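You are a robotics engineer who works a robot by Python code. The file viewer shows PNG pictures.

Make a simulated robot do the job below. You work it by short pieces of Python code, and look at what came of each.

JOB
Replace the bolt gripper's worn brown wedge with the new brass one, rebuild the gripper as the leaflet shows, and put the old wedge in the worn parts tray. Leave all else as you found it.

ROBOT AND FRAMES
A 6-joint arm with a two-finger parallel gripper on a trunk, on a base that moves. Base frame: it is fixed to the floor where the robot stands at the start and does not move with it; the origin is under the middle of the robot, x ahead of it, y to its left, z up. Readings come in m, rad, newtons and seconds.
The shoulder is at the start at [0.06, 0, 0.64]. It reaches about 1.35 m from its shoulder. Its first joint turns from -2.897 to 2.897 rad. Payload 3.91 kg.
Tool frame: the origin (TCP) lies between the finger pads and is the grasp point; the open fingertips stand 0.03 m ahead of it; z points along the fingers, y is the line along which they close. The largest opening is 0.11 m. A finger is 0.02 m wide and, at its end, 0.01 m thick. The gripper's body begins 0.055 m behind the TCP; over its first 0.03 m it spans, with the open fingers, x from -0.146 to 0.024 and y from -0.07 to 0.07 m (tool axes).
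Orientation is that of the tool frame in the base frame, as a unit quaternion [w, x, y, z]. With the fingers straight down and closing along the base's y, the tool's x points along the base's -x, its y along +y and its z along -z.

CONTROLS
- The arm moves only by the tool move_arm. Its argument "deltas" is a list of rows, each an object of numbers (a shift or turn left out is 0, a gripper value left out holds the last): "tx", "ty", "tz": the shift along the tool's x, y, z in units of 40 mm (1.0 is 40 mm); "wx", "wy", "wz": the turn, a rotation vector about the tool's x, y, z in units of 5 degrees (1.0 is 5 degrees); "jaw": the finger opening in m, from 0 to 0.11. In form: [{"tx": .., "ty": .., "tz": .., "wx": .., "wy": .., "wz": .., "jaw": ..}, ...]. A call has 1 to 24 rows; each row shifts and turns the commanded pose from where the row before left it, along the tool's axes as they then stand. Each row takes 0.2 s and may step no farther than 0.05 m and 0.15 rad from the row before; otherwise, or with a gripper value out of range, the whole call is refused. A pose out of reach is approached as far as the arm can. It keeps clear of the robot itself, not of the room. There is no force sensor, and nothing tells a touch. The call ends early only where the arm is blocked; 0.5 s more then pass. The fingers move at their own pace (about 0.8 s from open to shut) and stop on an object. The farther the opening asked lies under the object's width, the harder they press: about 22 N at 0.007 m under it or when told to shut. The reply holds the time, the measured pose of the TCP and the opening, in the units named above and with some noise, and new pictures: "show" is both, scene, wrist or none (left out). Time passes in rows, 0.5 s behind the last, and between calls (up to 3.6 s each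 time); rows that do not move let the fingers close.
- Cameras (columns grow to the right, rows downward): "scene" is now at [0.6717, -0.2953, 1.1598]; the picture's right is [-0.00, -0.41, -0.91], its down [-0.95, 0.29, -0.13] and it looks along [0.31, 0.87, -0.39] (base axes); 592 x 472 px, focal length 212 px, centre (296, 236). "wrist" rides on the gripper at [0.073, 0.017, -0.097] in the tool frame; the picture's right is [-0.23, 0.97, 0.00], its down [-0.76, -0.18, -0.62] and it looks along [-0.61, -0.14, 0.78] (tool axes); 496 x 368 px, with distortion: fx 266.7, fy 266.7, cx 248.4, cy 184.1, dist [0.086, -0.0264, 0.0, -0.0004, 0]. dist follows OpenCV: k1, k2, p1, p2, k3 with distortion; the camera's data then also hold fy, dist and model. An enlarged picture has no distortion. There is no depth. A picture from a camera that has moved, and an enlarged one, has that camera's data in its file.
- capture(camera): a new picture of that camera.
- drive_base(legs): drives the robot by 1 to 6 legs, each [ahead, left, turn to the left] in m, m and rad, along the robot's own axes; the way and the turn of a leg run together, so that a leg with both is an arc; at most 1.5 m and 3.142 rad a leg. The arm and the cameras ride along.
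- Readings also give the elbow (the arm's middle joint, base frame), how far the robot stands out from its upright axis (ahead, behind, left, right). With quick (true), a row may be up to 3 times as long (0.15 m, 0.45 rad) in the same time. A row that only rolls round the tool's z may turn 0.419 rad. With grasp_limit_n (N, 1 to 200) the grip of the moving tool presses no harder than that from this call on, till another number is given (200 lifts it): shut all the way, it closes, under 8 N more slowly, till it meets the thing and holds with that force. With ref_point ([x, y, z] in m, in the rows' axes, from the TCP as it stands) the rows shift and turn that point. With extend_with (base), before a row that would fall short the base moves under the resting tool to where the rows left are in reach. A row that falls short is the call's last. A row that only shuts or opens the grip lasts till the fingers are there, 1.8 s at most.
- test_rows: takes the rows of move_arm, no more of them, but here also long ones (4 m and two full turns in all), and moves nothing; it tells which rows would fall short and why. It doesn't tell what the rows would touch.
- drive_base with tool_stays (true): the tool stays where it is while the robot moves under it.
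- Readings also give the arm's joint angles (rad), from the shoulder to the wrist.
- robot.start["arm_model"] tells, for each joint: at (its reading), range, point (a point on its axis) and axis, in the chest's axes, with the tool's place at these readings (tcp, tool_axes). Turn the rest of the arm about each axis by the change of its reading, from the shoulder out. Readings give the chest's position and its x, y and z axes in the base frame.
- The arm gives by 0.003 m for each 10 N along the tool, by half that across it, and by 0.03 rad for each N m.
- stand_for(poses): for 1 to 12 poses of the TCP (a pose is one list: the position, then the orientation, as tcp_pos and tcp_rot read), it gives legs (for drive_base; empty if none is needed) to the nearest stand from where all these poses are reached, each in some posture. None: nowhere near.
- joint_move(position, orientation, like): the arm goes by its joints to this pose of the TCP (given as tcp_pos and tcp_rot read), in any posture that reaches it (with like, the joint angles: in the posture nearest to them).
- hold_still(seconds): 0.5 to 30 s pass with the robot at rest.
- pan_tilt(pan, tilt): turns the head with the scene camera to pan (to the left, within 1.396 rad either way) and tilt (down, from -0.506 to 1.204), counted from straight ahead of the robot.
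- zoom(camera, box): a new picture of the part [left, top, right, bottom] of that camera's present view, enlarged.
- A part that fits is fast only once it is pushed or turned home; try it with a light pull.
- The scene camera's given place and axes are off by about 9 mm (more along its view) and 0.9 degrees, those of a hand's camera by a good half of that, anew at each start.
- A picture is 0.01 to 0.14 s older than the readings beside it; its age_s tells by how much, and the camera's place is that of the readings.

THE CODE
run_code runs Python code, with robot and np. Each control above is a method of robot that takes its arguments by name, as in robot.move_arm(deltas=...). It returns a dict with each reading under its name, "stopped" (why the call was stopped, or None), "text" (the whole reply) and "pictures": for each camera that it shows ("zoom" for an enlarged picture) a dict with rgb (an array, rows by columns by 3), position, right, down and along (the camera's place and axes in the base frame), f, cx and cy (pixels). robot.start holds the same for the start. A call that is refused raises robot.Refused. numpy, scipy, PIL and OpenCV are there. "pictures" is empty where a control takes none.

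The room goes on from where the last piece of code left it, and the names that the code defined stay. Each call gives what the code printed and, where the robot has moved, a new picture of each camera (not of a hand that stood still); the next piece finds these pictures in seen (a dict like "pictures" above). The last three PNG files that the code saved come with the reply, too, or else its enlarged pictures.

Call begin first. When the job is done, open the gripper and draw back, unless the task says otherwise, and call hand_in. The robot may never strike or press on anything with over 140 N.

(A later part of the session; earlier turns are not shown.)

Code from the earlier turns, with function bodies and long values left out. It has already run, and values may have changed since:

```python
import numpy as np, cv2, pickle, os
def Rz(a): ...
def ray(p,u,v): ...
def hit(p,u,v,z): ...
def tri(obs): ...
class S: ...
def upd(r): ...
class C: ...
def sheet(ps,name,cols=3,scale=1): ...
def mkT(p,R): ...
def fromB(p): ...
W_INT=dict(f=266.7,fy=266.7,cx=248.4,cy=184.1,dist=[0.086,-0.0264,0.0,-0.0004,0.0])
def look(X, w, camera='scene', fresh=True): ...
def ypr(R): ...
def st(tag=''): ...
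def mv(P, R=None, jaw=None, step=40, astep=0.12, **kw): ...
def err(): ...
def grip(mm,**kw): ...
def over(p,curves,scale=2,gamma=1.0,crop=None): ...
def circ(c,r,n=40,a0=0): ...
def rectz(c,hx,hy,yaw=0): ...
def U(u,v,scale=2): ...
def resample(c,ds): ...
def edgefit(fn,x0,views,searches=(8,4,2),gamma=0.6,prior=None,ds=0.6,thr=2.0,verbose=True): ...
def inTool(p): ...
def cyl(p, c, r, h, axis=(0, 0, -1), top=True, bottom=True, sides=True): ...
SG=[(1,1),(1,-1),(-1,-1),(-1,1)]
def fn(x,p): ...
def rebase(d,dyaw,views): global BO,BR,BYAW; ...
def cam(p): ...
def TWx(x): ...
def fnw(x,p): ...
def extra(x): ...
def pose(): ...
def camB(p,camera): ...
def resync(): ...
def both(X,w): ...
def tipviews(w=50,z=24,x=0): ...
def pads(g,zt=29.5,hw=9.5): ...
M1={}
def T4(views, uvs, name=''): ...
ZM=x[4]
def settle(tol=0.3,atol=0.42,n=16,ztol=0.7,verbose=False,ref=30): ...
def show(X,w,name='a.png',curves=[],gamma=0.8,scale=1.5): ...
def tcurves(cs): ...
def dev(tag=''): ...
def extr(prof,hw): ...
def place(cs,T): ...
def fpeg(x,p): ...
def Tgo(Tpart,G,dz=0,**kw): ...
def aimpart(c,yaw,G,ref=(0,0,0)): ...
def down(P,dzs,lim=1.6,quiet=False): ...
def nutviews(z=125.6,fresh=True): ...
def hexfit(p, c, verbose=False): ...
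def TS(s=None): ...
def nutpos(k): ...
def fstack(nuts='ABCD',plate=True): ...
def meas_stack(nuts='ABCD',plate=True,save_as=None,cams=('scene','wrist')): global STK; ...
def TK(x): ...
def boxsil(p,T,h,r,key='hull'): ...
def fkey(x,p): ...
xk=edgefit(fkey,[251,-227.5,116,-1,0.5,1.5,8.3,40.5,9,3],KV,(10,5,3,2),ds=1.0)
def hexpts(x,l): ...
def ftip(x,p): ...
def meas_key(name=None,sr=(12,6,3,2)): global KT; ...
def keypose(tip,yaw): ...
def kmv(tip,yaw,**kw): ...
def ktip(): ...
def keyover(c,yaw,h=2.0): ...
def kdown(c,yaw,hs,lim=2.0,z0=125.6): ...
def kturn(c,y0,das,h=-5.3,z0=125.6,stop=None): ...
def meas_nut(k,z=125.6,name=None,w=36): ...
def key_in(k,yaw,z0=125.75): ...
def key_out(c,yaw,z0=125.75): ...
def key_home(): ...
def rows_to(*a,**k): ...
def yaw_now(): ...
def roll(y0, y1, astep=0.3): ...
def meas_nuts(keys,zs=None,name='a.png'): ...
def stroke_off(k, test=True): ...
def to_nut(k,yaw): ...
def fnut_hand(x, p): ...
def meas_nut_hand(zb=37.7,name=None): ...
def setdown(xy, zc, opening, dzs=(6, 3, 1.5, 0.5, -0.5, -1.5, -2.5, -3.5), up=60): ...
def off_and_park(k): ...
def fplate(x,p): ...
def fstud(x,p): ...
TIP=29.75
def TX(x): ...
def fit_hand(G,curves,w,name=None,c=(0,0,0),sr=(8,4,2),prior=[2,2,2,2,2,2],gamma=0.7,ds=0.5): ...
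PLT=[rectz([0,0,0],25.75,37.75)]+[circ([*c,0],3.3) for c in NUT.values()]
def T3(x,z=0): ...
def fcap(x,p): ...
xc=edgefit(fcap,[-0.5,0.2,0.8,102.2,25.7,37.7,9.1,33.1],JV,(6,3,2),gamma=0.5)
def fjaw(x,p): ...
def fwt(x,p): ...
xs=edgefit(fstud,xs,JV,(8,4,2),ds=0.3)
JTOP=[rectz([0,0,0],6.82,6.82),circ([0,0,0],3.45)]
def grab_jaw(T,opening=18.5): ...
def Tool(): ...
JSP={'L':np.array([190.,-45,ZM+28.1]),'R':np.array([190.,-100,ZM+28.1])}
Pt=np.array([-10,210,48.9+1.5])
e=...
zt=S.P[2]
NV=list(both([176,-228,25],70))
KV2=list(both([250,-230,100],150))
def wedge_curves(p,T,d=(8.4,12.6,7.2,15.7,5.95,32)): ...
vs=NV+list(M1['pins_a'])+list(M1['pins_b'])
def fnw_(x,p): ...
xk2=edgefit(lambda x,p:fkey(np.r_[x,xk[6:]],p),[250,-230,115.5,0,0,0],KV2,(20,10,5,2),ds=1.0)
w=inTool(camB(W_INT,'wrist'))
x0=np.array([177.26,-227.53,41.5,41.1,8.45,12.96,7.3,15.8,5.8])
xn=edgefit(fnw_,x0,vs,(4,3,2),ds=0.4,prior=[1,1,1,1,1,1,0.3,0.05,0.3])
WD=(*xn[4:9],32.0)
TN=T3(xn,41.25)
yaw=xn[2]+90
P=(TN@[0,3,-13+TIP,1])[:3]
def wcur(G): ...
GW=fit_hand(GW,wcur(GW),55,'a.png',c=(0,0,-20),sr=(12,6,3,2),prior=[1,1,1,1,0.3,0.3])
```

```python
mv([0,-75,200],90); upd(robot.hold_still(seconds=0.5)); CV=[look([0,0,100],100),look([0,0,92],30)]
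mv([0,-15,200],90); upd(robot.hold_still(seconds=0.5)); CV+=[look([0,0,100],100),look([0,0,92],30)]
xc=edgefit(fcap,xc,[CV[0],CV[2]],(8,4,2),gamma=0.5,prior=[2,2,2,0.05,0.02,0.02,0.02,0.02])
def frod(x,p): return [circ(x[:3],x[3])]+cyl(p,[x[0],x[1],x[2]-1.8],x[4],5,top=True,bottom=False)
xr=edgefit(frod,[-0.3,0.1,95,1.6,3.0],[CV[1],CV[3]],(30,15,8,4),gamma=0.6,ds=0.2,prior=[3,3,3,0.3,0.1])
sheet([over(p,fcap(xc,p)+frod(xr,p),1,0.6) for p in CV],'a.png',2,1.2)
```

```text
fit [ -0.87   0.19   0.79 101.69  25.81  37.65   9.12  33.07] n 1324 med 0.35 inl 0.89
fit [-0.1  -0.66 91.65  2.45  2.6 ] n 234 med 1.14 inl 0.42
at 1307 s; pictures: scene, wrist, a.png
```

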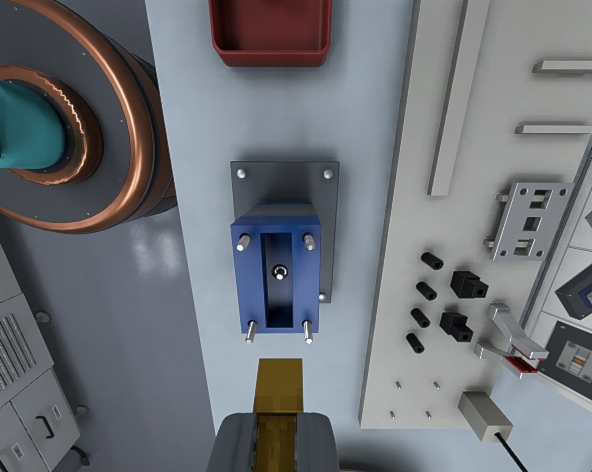

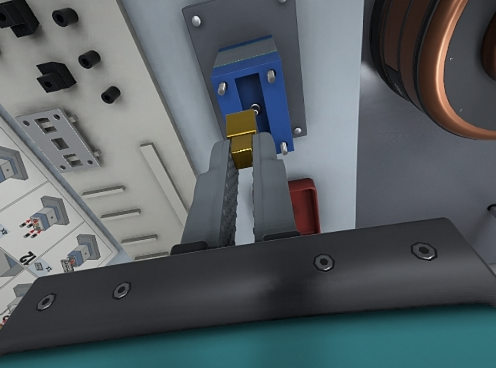

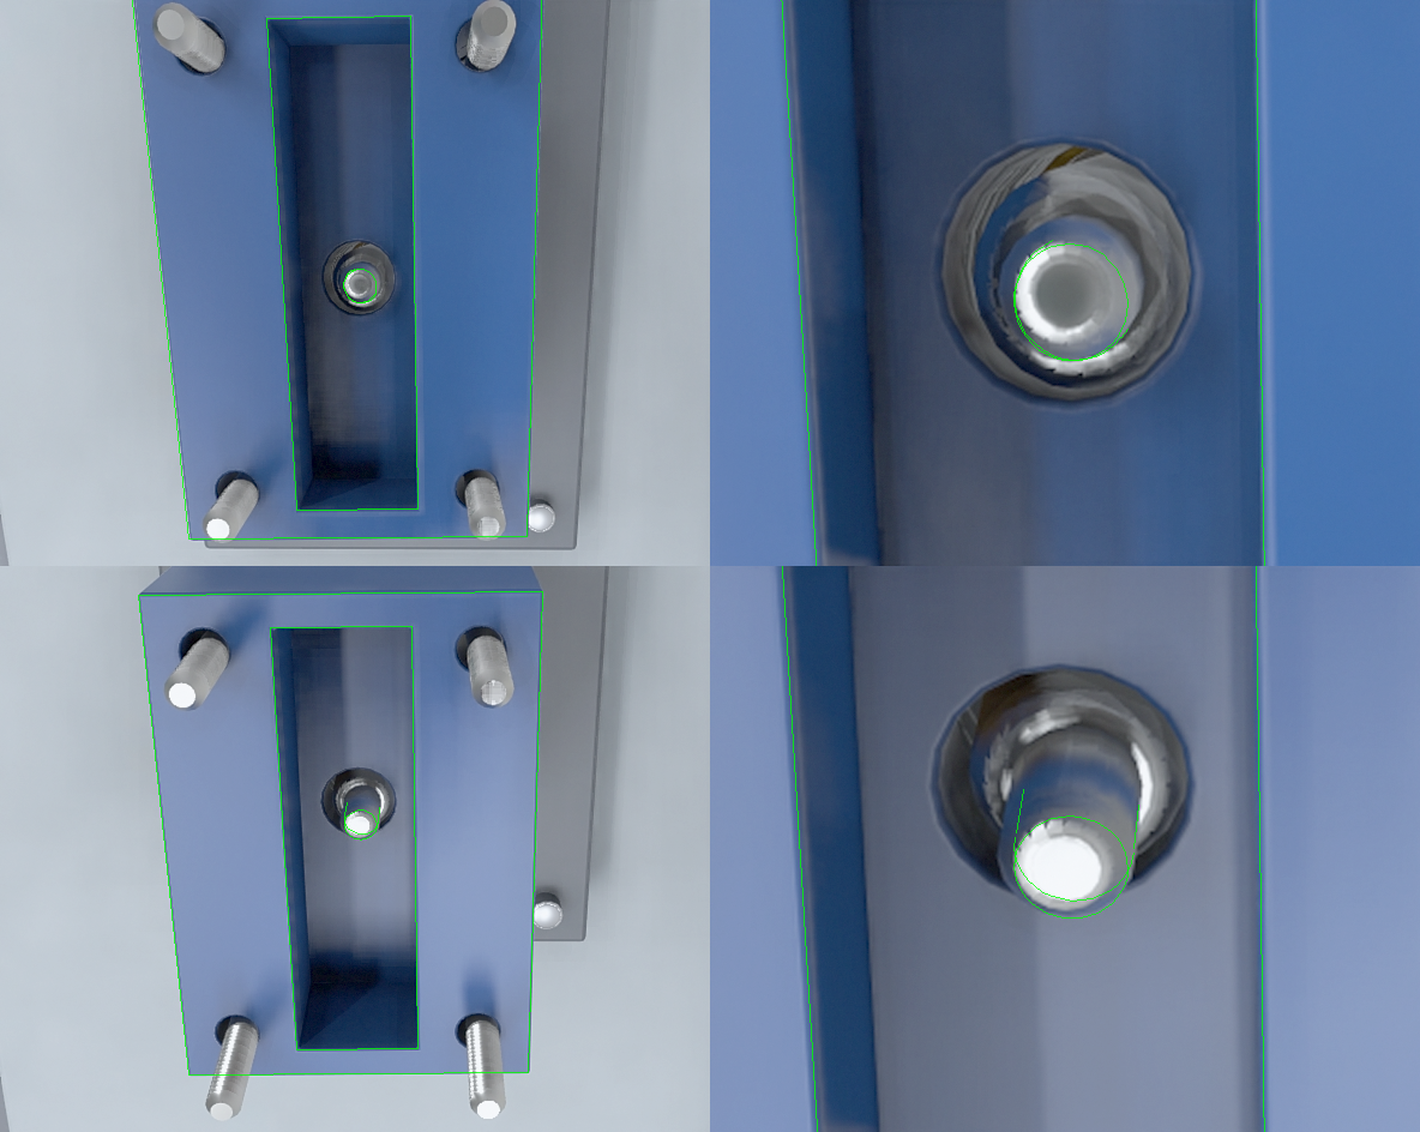

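```python
rod,e=tri([(CV[1],*U(1066-710.4,294,1.2)),(CV[3],*U(1064-710.4,868-566.4,1.2))]); print(rod,e)
tgt=np.array([(rod[0]+2*xc[0])/3,rod[1]*0.8+xc[1]*0.2,85.3])
P,R=aimpart(tgt,xc[2],GW,ref=(0,0,-32)); print(P,ypr(R))
def insert(P,dzs,ref,lim=1.4,tol=0.35,free=None):
    # step down; while the part is still free, re-centre after each step
    for dz in dzs:
        mv(np.array(P)+[0,0,dz]); upd(robot.move_arm(deltas=[{}])); e,a=err(); el=e+np.cross(a,S.RB[:,2]*ref)
        print('dz',dz,'act',round(S.P[2]-P[2],2),'e',np.round(el,2),np.round(np.degrees(a),2))
        if e[2]<-lim: break
        if np.linalg.norm(el[:2])>tol: C.off[:2]+=0.6*el[:2]
    return S.P[2]-P[2]
mv(P+[0,0,45],R,step=15); settle(0.5); mv(P+[0,0,18.5],step=10); print(settle(0.22,ref=48,n=25)); dev()
show([0,0,103],60,'b.png',curves=place([rectz([0,0,-32],8.5,13)],Tool()@GW)+fcap(xc,None),gamma=0.7)
d=insert(P,[16,14.5,13,11,9,7,5.5,4,2.5,1,0,-1,-2,-3],48); print(d)
show([0,0,103],60,gamma=0.7);
```

```text
[-0.32642609 -0.23798516 92.39540044] [0.05723184887648415, 0.05723184887648368]
[ -0.70308773   2.84482778 133.7232601 ] [90.70288096  0.          0.        ]
True
 P [ -0.88   3.11 151.84] cmd-act [ 0.17 -0.26  0.38] [ 0.09  0.22 -0.  ] gap 11.3
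dz 16 act 15.72 e [0.04 0.   0.28] [ 0.09  0.21 -0.  ]
dz 14.5 act 14.32 e [0.12 0.3  0.18] [ 0.09  0.21 -0.  ]
dz 13 act 12.82 e [0.16 0.49 0.18] [ 0.09  0.22 -0.  ]
dz 11 act 10.31 e [-0.42  0.22  0.68] [ 0.09  0.21 -0.01]
dz 9 act 8.72 e [ 0.43 -0.09  0.28] [ 0.09  0.22 -0.  ]
dz 7 act 7.22 e [ 0.5   0.2  -0.22] [ 0.09  0.22 -0.  ]
dz 5.5 act 5.42 e [-0.11 -0.16  0.08] [ 0.09  0.22 -0.  ]
dz 4 act 4.02 e [-0.06  0.03 -0.02] [ 0.09  0.22 -0.  ]
dz 2.5 act 2.52 e [ 0.01  0.32 -0.02] [ 0.09  0.22 -0.  ]
dz 1 act 0.31 e [-0.39 -0.1   0.68] [ 0.09  0.21 -0.  ]
dz 0 act 0.22 e [-0.4  -0.09 -0.22] [ 0.09  0.22 -0.  ]
dz -1 act 0.31 e [-0.39 -0.01 -1.31] [ 0.08  0.23 -0.  ]
dz -2 act 0.24 e [ 0.15  0.04 -2.24] [ 0.1   0.36 -0.02]
0.23712917120201382
at 1329 s; pictures: scene, wrist, b.png, a.png
```

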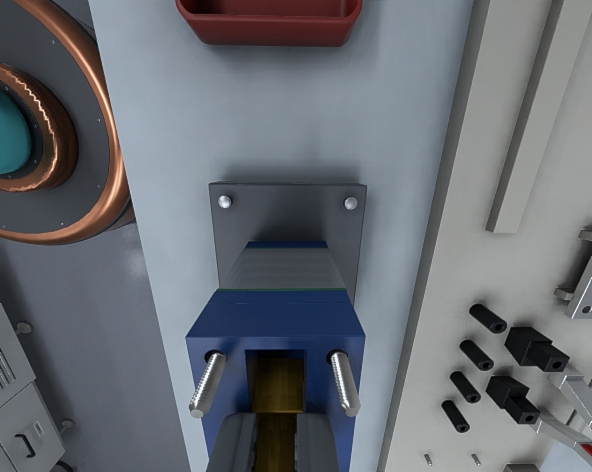

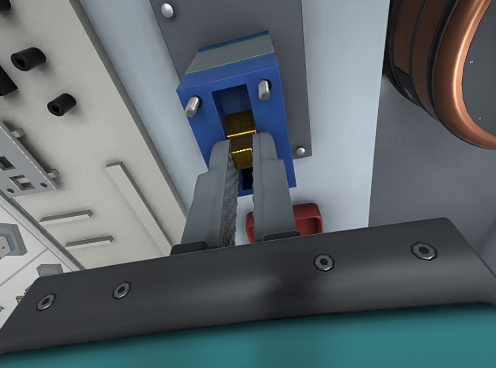

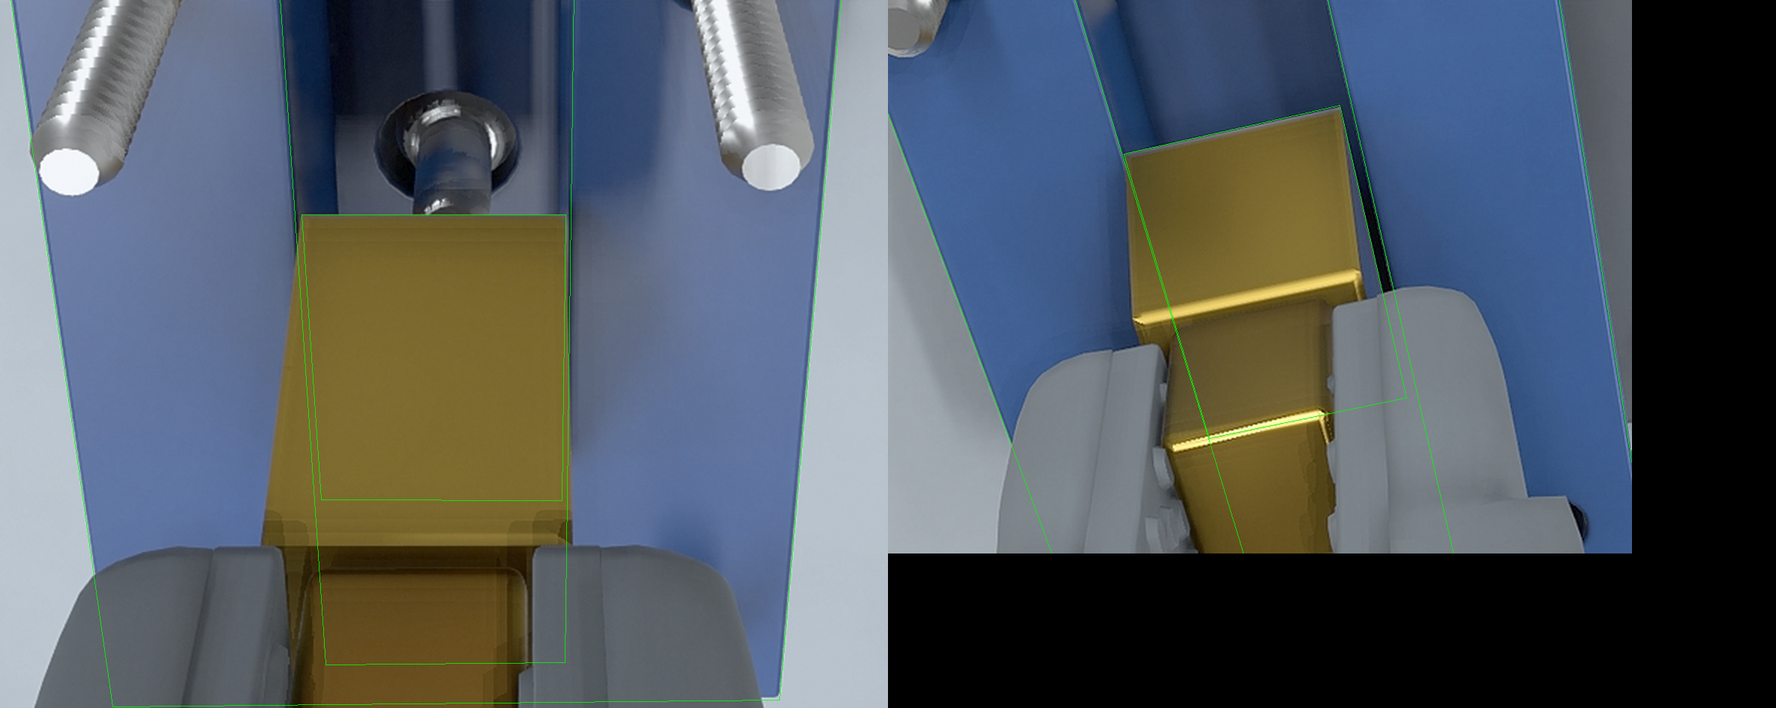

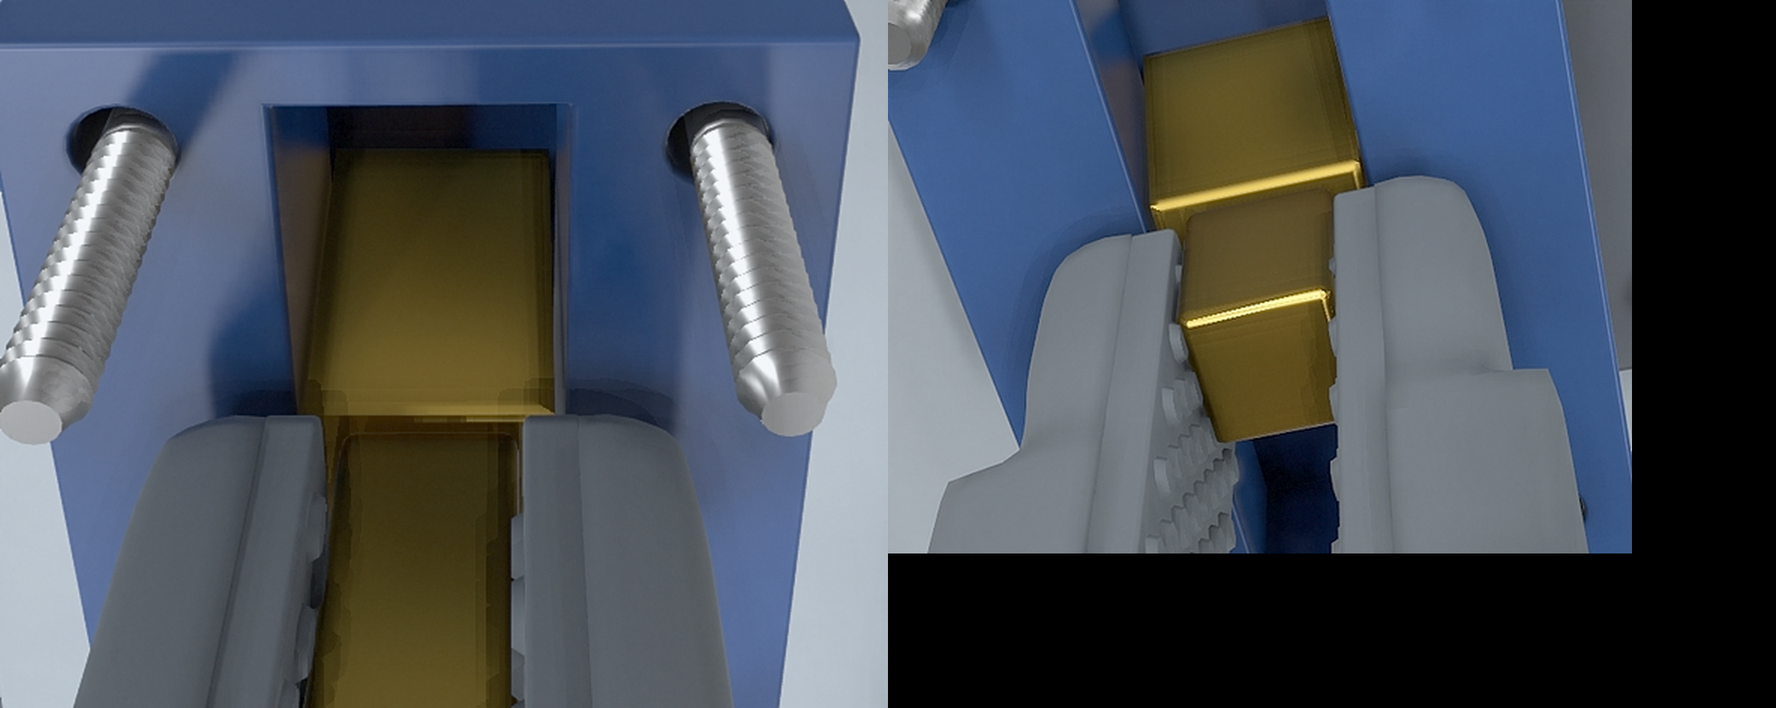

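```python
mv(P+[0,0,0]); grip(22); upd(robot.hold_still(seconds=0.5)); mv(P+[0,0,20],step=8); mv([0,0,185],90); upd(robot.hold_still(seconds=0.5))
WV=list(both([0,0,100],95)); xw1=edgefit(fwt,[-0.7,0,0.8,117.2,5.8],WV,(8,4,2),gamma=0.5,ds=0.3,prior=[1,1,1,1,0.01])
xc=edgefit(fcap,xc,WV,(8,4,2),gamma=0.5,prior=[2,2,2,0.05,0.02,0.02,0.02,0.02])
sheet([over(p,fwt(xw1,p)+fcap(xc,p),2,0.6) for p in WV],'a.png',2,0.75)
mv([100,-40,190],90); mv([190,-72,120],90,jaw=60); upd(robot.hold_still(seconds=0.5))
XJ={}; ims=[]
for k in 'LR':
    vs=both(JSP[k]-[0,0,12],50); XJ[k]=edgefit(fjaw,[*JSP[k][:2],0,JSP[k][2],6.82,3.45],vs,(24,12,6,3),gamma=0.5,ds=0.3,prior=[3,3,3,1,0.01,0.01])
    ims+=[over(p,fjaw(XJ[k],p),1,0.55) for p in vs]
sheet(ims,'b.png',2)
```

```text
fit [ -0.52   0.18   1.46 117.36   5.66] n 287 med 0.38 inl 0.83
fit [ -0.88   0.18   0.88 101.6   25.79  37.61   9.21  33.06] n 1214 med 0.3 inl 0.82
fit [190.31 -45.36  -0.2   37.68   6.88   3.45] n 461 med 0.43 inl 0.8
fit [189.57 -99.58  -0.24  37.69   6.92   3.45] n 509 med 0.54 inl 0.66
at 1336 s; pictures: scene, wrist, a.png, b.png
```

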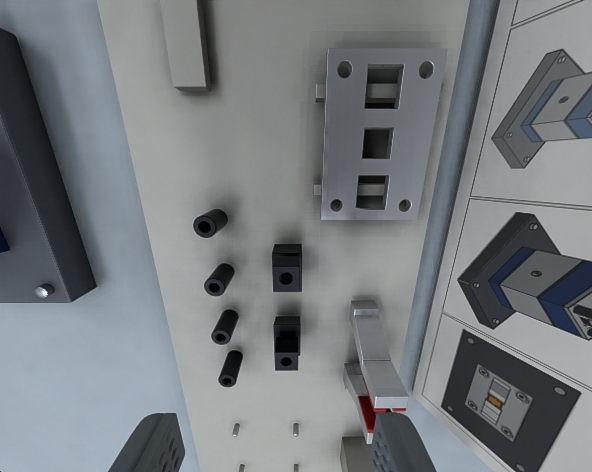

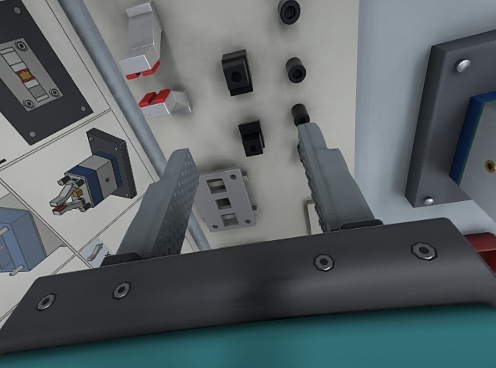

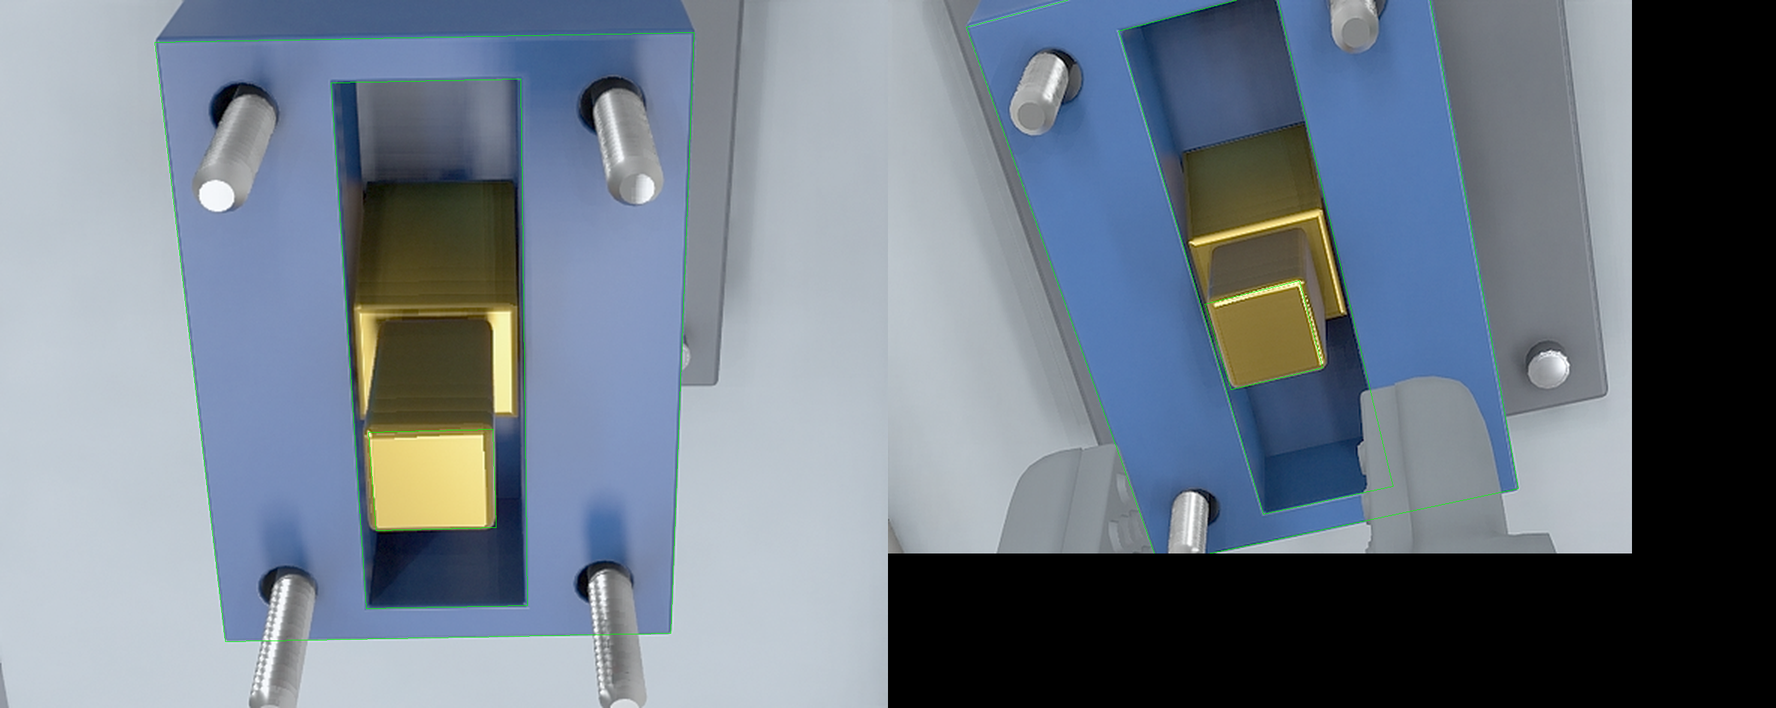

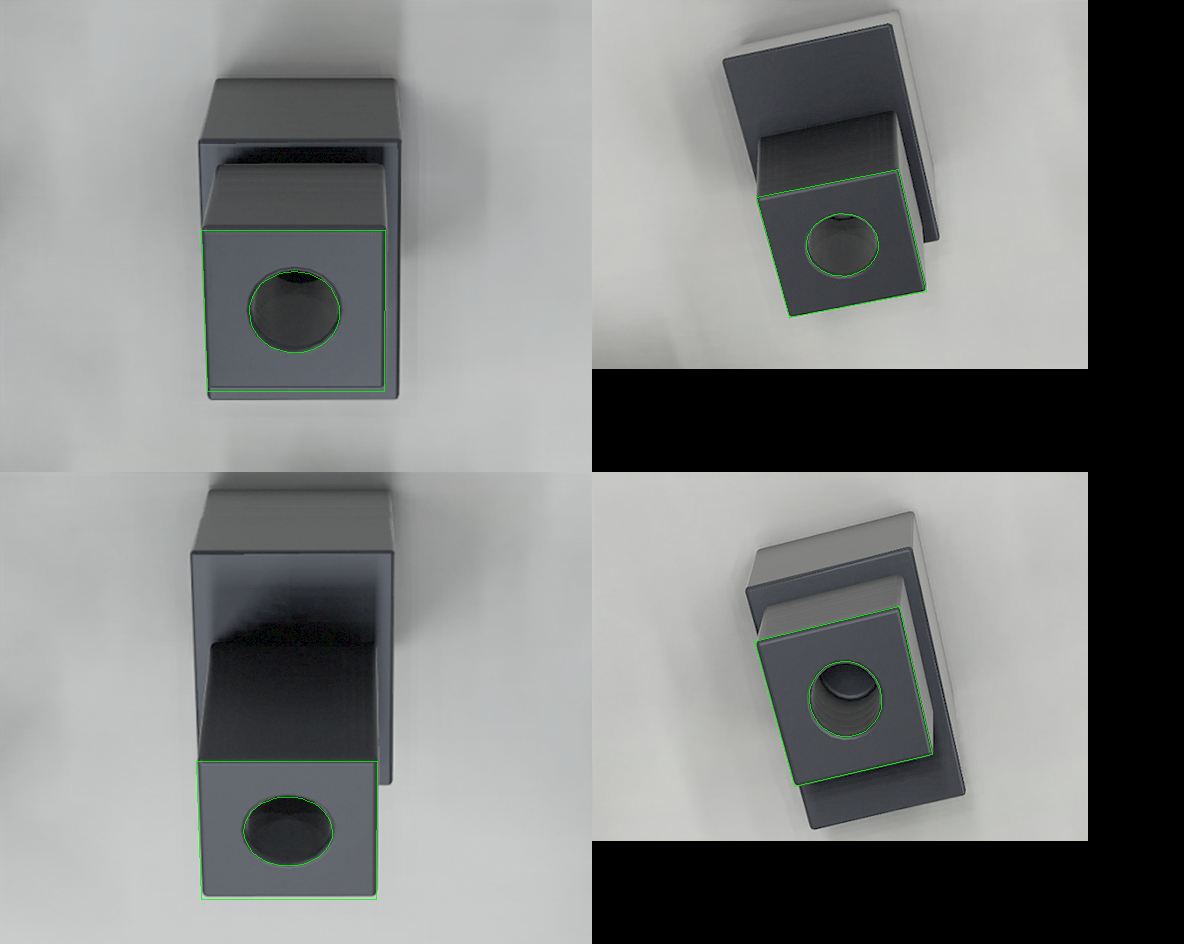

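```python
JVS={k:list(both(JSP[k]-[0,0,12],50)) for k in 'LR'}
def jaw_body(p,T,d):
    hw,yo,yt,yb,zt,H=d; cam_=(np.linalg.inv(T)@np.r_[p['position'],1])[:3]; o=[]
    y0,y1=(yo,yo) if cam_[1]>0 else (yb,yt)
    o+=[np.array([[-hw,y0,-H],[hw,y0,-H]]),np.array([[-hw,y1,zt],[hw,y1,zt]])]
    o+=[np.array([[s*hw,y0,-H],[s*hw,y1,zt]]) for s in(1,-1)]
    return o
TJ={'L':T3(XJ['L'],37.5),'R':T3(XJ['R'],37.5)@mkT([0,0,0],Rz(np.pi))}
for k in 'LR':
    for p in JVS[k]: p['k']=k
use=[JVS['L'][0],JVS['R'][0],JVS['R'][1]]
def fjb(x,p):
    T=TJ[p['k']]; return place(jaw_body(p,T,(*x[:4],-12.5,28.2)),T)
JD=edgefit(fjb,[8.3,8.8,-15.8,-10],use,(12,6,3),gamma=0.5,ds=0.3); JD=(*JD,-12.5,28.2)
def jcur(G):
    def f(p,T):
        return JTOP+jaw_body(p,G,JD)
    return f
P,GJ=grab_jaw(TJ['R'],22)
mv(P+[0,0,10],step=6); mv(P+[0,0,60],step=20); upd(robot.hold_still(seconds=0.5))
GJ=fit_hand(GJ,jcur(GJ),50,'a.png',c=(0,-2,-16),sr=(10,5,3),prior=[1,1,1,1,0.3,0.3],gamma=0.5,ds=0.3); print(np.round(GJ,3))
```

```text
fit [  8.34   8.86 -15.44  -9.48] n 618 med 0.6 inl 0.86
at P [189.72 -92.27  57.07] cmd-act [-0.12 -0.31 -0.02] [ 0.04 -0.1  -0.08] gap 22.1
closed P [189.58 -92.75  57.54] cmd-act [ 0.02  0.16 -0.49] [ 0.02 -0.15 -0.08] gap 13.2
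fit [ 0.15  0.35  0.67  0.17 -0.1  -0.17] n 672 med 0.63 inl 0.68
[[-4.000e-03  1.000e+00 -3.000e-03  7.179e+00]
 [ 1.000e+00  4.000e-03  1.000e-03  8.800e-02]
 [ 1.000e-03 -3.000e-03 -1.000e+00  1.937e+01]
 [ 0.000e+00  0.000e+00  0.000e+00  1.000e+00]]
at 1349 s; pictures: scene, wrist, a.png
```

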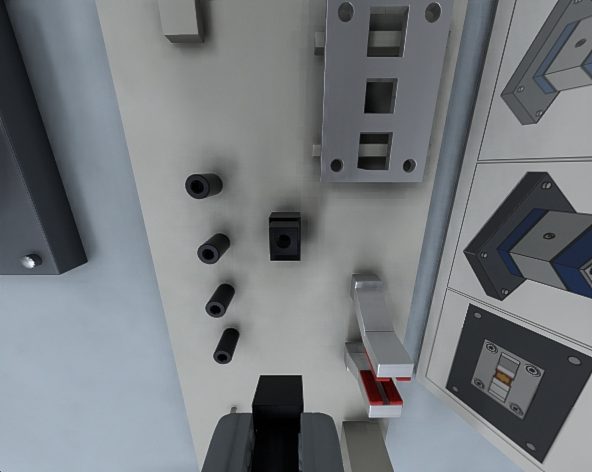

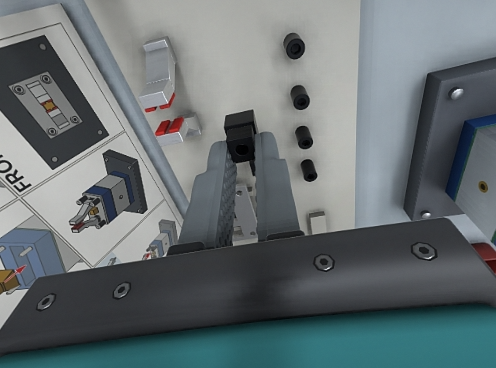

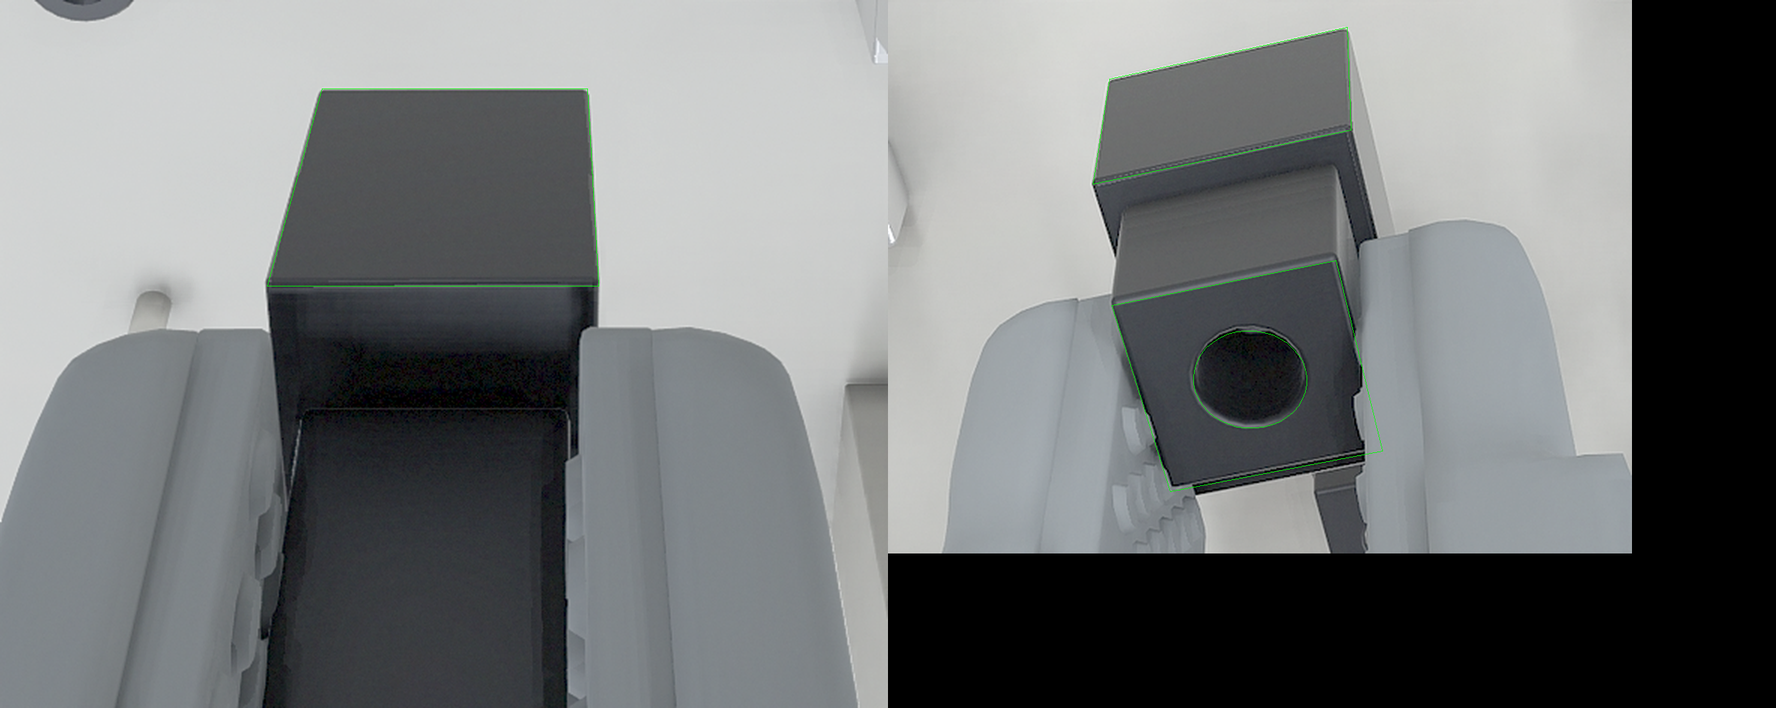

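```python
def put_jaw(side,GJ):
    s=1 if side=='L' else -1
    tgt=(T3(xc)@[0,s*23.25,113.55,1])[:3]; P,R=aimpart(tgt-[0,0,28],xc[2]+(0 if s>0 else 180),GJ,ref=(0,0,-28))
    mv([*C.P[:2],200]); mv([P[0],P[1],200],R); settle(0.6); mv(P+[0,0,36],step=15); settle(0.4); mv(P+[0,0,18.5],step=8); print(settle(0.25,ref=47,n=25))
    d=insert(P,[16,14.5,13,11,9,7,5.5,4,2.5,1,0,-1,-2,-3],47); print('depth left',d)
    show(tgt-[0,0,10],60,gamma=0.6); return P,d
P,d=put_jaw('R',GJ)
```

```text
True
dz 16 act 16.03 e [ 0.18  0.39 -0.03] [ 0.1  -0.19  0.3 ]
dz 14.5 act 14.64 e [ 0.28 -0.45 -0.14] [ 0.11 -0.19  0.3 ]
dz 13 act 13.23 e [ 0.37 -0.07 -0.23] [ 0.1  -0.19  0.3 ]
dz 11 act 10.83 e [-0.6   0.18  0.17] [ 0.1  -0.19  0.3 ]
dz 9 act 8.91 e [0.34 0.64 0.09] [ 0.08 -0.19  0.3 ]
dz 7 act 6.33 e [-0.36  0.32  0.67] [ 0.1  -0.18  0.3 ]
dz 5.5 act 5.33 e [-0.17 -0.14  0.17] [ 0.1  -0.18  0.3 ]
dz 4 act 3.73 e [-0.   -0.29  0.27] [ 0.1  -0.18  0.3 ]
dz 2.5 act 2.43 e [-0.67  0.    0.07] [ 0.1  -0.25  0.3 ]
dz 1 act 0.43 e [-0.55 -0.04  0.57] [ 0.1  -0.19  0.3 ]
dz 0 act 0.12 e [ 0.35  0.22 -0.12] [ 0.1  -0.13  0.29]
dz -1 act 0.1 e [-0.04 -0.29 -1.1 ] [ 0.16 -0.22  0.32]
dz -2 act 0.05 e [-0.16 -0.35 -2.05] [ 0.11 -0.15  0.3 ]
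depth left 0.04668016819402965
at 1377 s; pictures: scene, wrist, a.png
```

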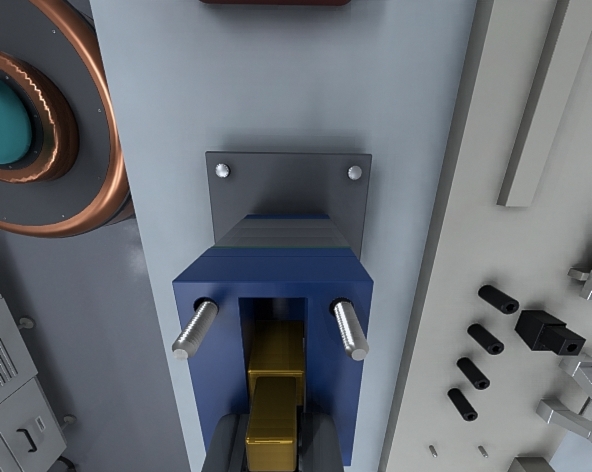

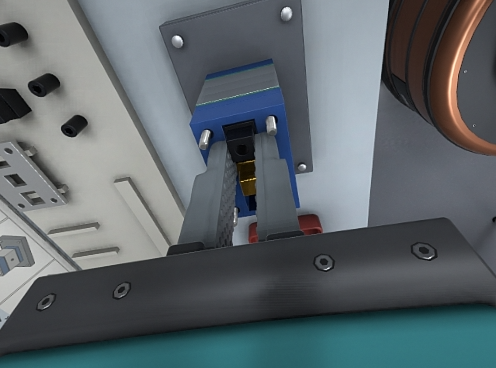

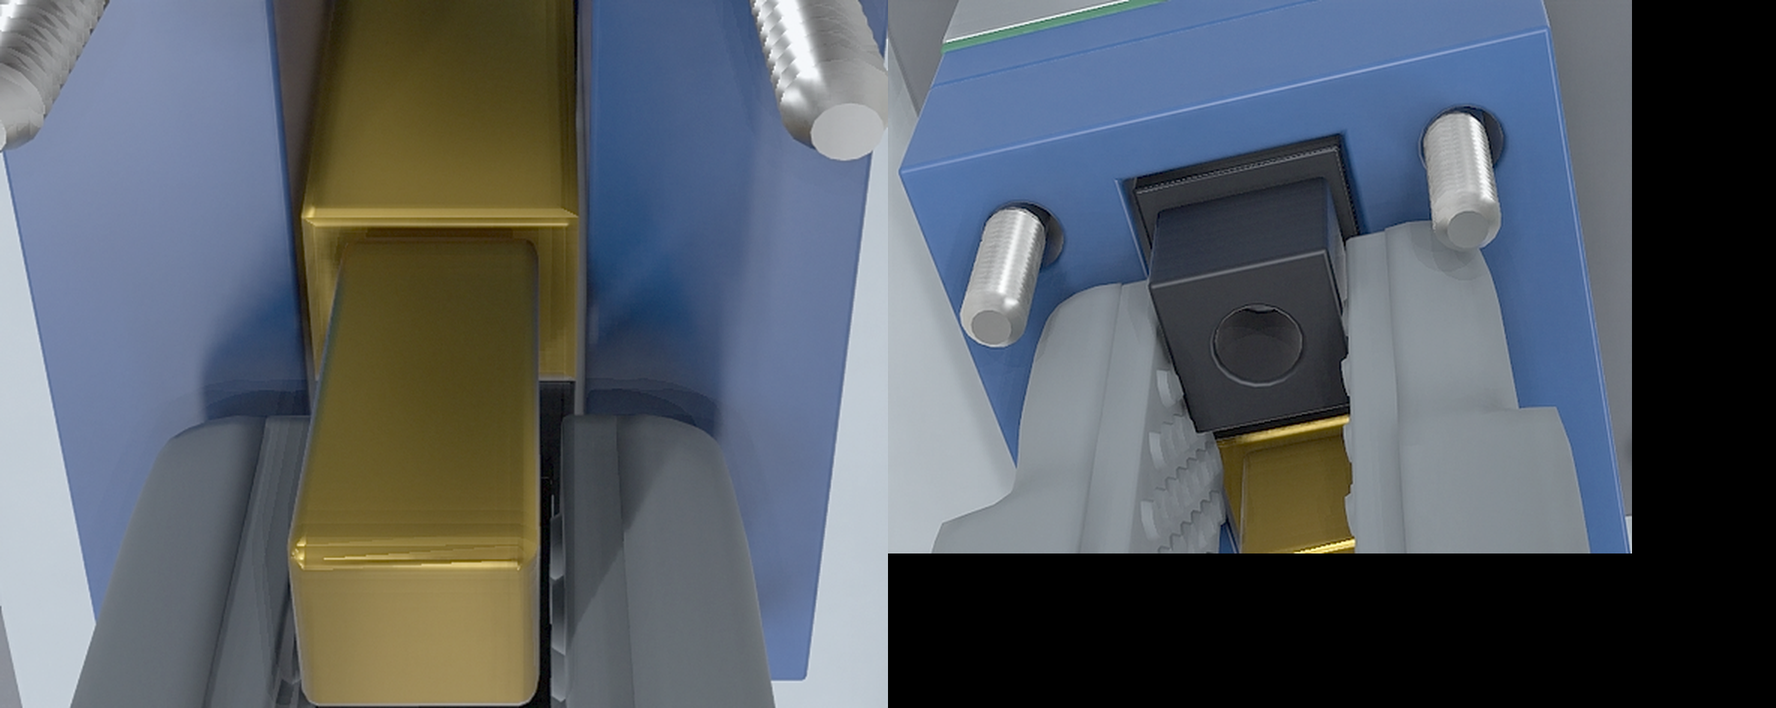

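```python
def release(P,opening,up=25):
    mv(P+[0,0,-0.1]); upd(robot.move_arm(deltas=[{}])); grip(opening); upd(robot.hold_still(seconds=0.5)); mv(P+[0,0,8],step=4); mv(P+[0,0,up],step=8)
release(P,18.5); mv([0,0,185],90); upd(robot.hold_still(seconds=0.5))
WV=list(both([0,0,100],95)); xc=edgefit(fcap,xc,WV,(8,4,2),gamma=0.5,prior=[2,2,2,0.05,0.02,0.02,0.02,0.02])
mv([100,-30,190],90); mv([190,-52,130],90,jaw=22)
P,GJ=grab_jaw(TJ['L'],22)
mv(P+[0,0,10],step=6); mv(P+[0,0,60],step=20); upd(robot.hold_still(seconds=0.5))
GJ=fit_hand(GJ,jcur(GJ),50,'b.png',c=(0,-2,-16),sr=(10,5,3),prior=[1,1,1,1,0.3,0.3],gamma=0.5,ds=0.3); print(np.round(GJ,3))
P,d=put_jaw('L',GJ)
```

```text
fit [ -0.73   0.19   0.93 101.6   25.79  37.61   9.22  33.24] n 1179 med 0.26 inl 0.83
at P [190.37 -52.36  56.92] cmd-act [-0.08 -0.    0.13] [ 0.    0.01 -0.2 ] gap 22.6
closed P [190.33 -52.43  56.85] cmd-act [-0.05  0.08  0.2 ] [-0.04 -0.02 -0.21] gap 13.7
fit [-0.08 -0.03  0.11 -0.71  0.42 -0.14] n 764 med 0.8 inl 0.56
[[ 6.0000e-03 -1.0000e+00 -1.3000e-02 -7.0270e+00]
 [-1.0000e+00 -6.0000e-03 -7.0000e-03  9.9000e-02]
 [ 7.0000e-03  1.3000e-02 -1.0000e+00  1.9249e+01]
 [ 0.0000e+00  0.0000e+00  0.0000e+00  1.0000e+00]]
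True
dz 16 act 14.48 e [0.33 0.75 1.52] [0.19 0.08 0.27]
dz 14.5 act 14.18 e [0.46 1.02 0.32] [0.19 0.1  0.27]
dz 13 act 12.8 e [-0.3   0.21  0.2 ] [0.2  0.05 0.26]
dz 11 act 11.08 e [ 0.36 -0.2  -0.08] [0.19 0.11 0.26]
dz 9 act 8.97 e [-0.29  0.28  0.03] [0.18 0.07 0.27]
dz 7 act 6.58 e [ 0.39 -0.1   0.42] [0.19 0.11 0.26]
dz 5.5 act 5.19 e [0.36 0.22 0.31] [0.19 0.11 0.26]
dz 4 act 3.89 e [-0.35  0.42  0.11] [0.19 0.06 0.27]
dz 2.5 act 2.52 e [-0.37 -0.28 -0.02] [0.22 0.1  0.27]
dz 1 act 0.79 e [-0.19  0.05  0.21] [0.19 0.1  0.26]
dz 0 act 0.13 e [-0.06 -0.25 -0.13] [0.22 0.1  0.27]
dz -1 act 0.07 e [-0.03 -0.2  -1.07] [0.11 0.12 0.27]
dz -2 act 0.02 e [ 0.06 -0.17 -2.02] [0.07 0.14 0.27]
depth left 0.023545008190694716
at 1418 s; pictures: scene, wrist, b.png, a.png
```

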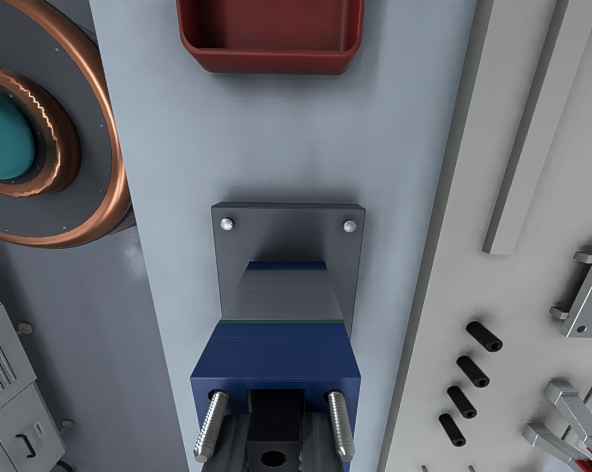

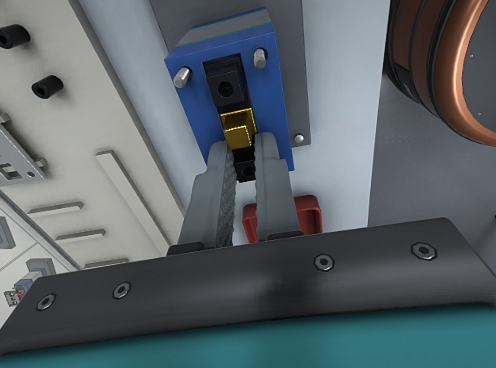

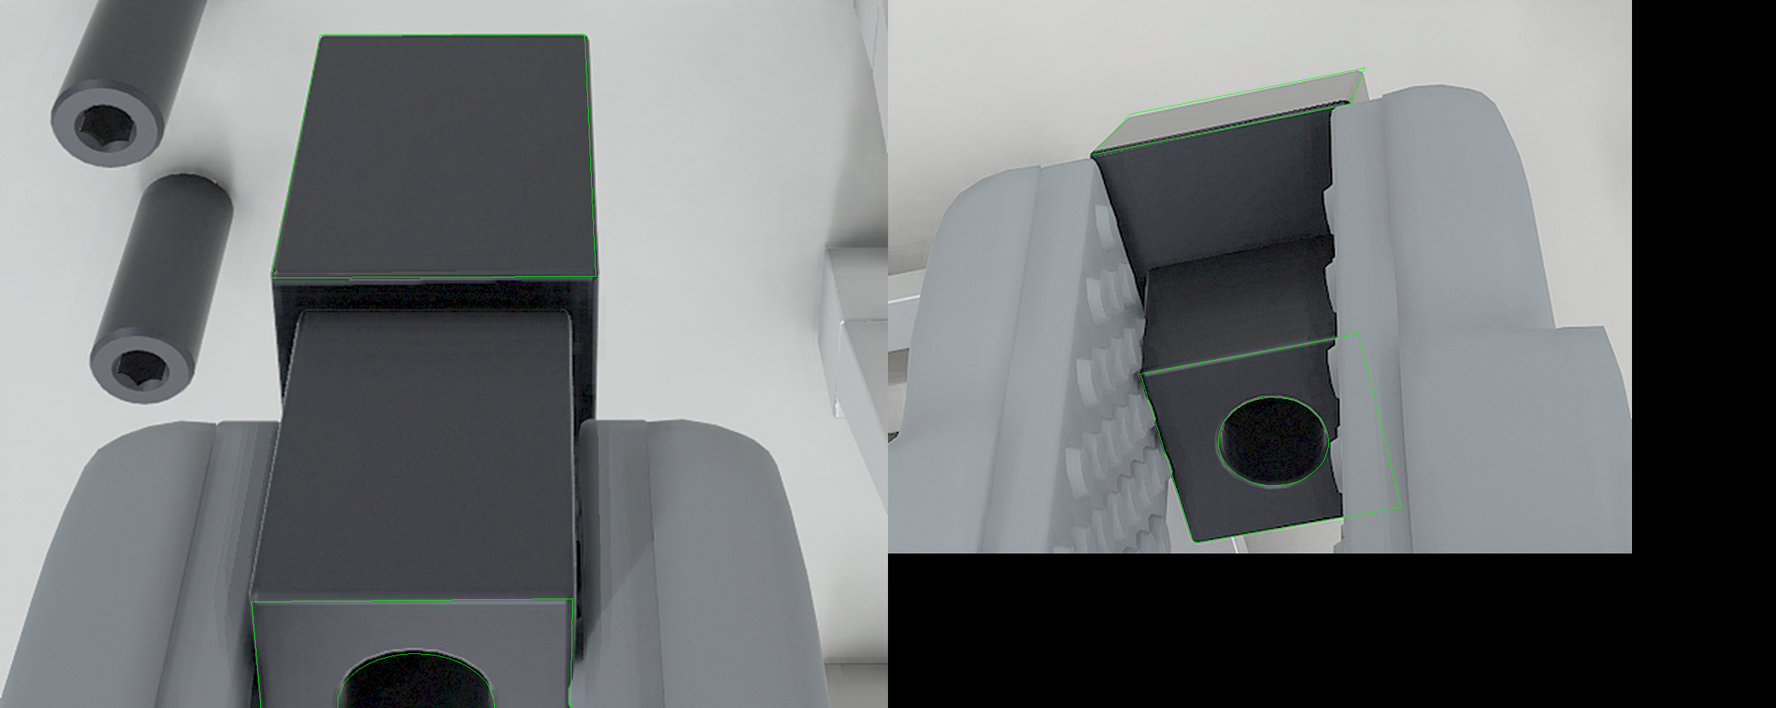

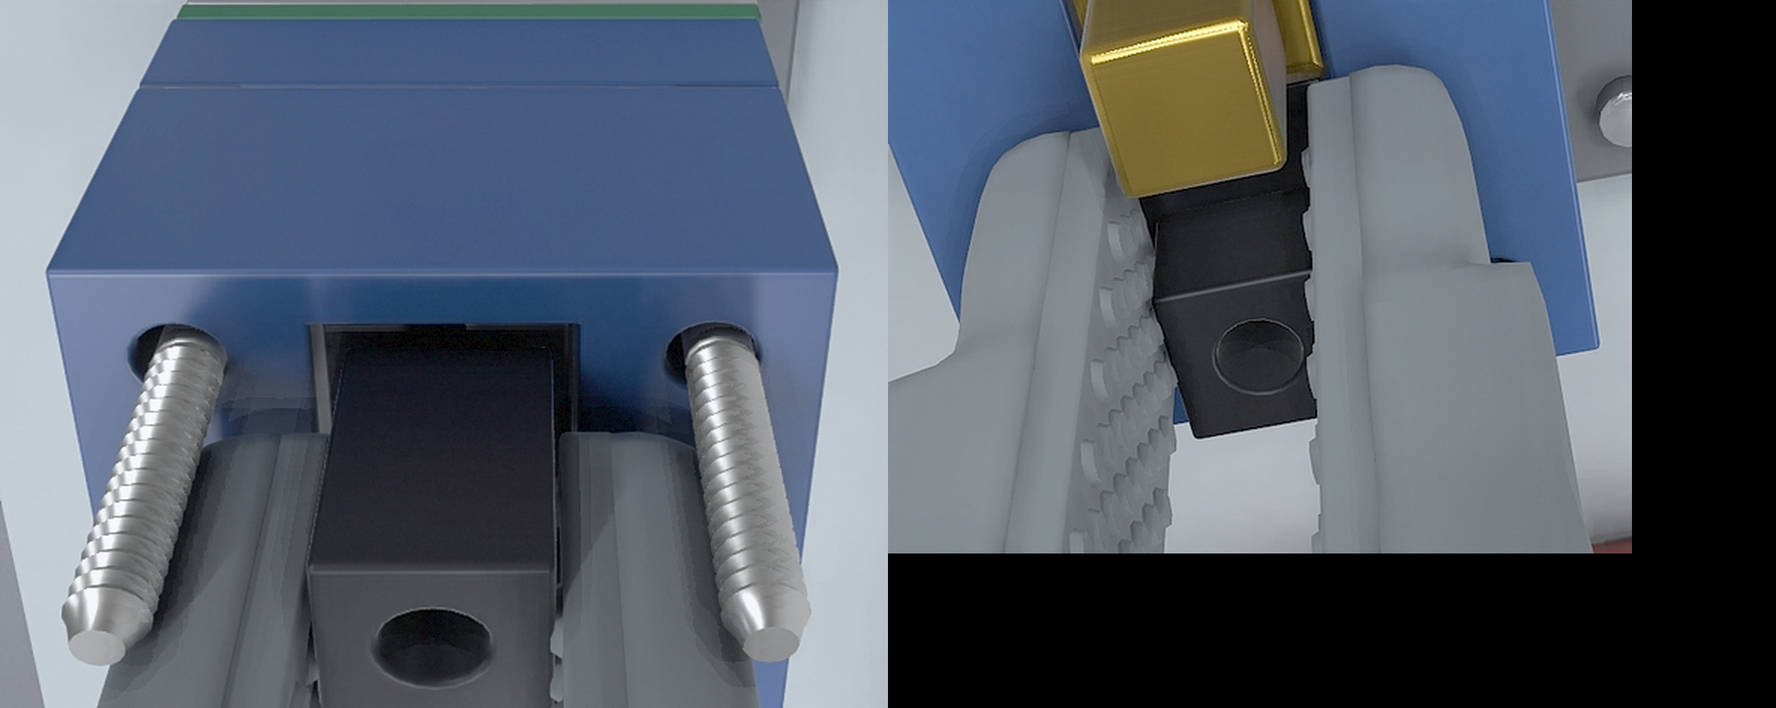

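```python
release(P,18.5); mv([0,0,190],90); mv([0,0,190],45); mv([-78,0,190],0); upd(robot.hold_still(seconds=0.5))
JV=[look([0,0,105],95)]
mv([0,0,175],0,jaw=110); upd(robot.hold_still(seconds=0.5)); JV+=list(both([0,0,105],95))
xc=edgefit(fcap,xc,JV,(6,3,2),gamma=0.5,prior=[2,2,2,0.05,0.02,0.02,0.02,0.02])
xjl=edgefit(fjaw,[-1,23.4,0.9,113.5,6.83,3.45],JV,(10,5,2),gamma=0.5,ds=0.3,prior=[1,1,1,1,0.01,0.01])
xjr=edgefit(fjaw,[-0.4,-23,0.9,113.5,6.83,3.45],JV,(10,5,2),gamma=0.5,ds=0.3,prior=[1,1,1,1,0.01,0.01])
xw1=edgefit(fwt,[-0.6,0.1,0.9,117.2,5.8],JV,(10,5,2),gamma=0.5,ds=0.3,prior=[1,1,1,1,0.01])
xs=edgefit(fstud,xs,JV,(8,4,2),ds=0.3)
sheet([over(p,fcap(xc,p)+fjaw(xjl,p)+fjaw(xjr,p)+fwt(xw1,p)+fstud(xs,p),2,0.55) for p in JV[:2]],'a.png',2,0.75)
mv([60,10,200],45); mv([200,20,150],90); mv([235,20,105],90,jaw=80,step=20); upd(robot.hold_still(seconds=0.5))
PV=list(both([235,20,22],110))
def fplate2(x,p):
    return place(PLT+[rectz([0,0,0],x[4],x[5])]+[rectz([0,s*x[6],0],x[7],x[8]) for s in(1,-1)],T3(x,x[3]))
xp=edgefit(fplate2,[235,19.4,0,22.4,6.9,6.9,23.5,7.8,8.7],PV,(10,5,3,2),ds=0.5)
sheet([over(p,fplate2(xp,p),2,0.8) for p in PV],'b.png',2,0.75)
```

```text
fit [ -0.74   0.12   0.89 101.51  25.79  37.8    9.18  33.21] n 1932 med 0.26 inl 0.89
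fit [ -0.95  23.98   0.86 113.47   6.83   3.42] n 766 med 0.4 inl 0.76
fit [ -0.46 -22.63   0.82 113.43   6.8    3.45] n 753 med 0.34 inl 0.84
fit [ -0.67   0.32   1.04 116.96   5.89] n 430 med 0.55 inl 0.7
fit [ -0.13  -0.33   0.83 116.08   1.5 ] n 809 med 0.2 inl 0.97
fit [234.81  19.49  -0.29  22.47   7.07   7.07  23.41   7.96   8.89] n 2019 med 0.46 inl 0.81
at 1435 s; pictures: scene, wrist, a.png, b.png
```

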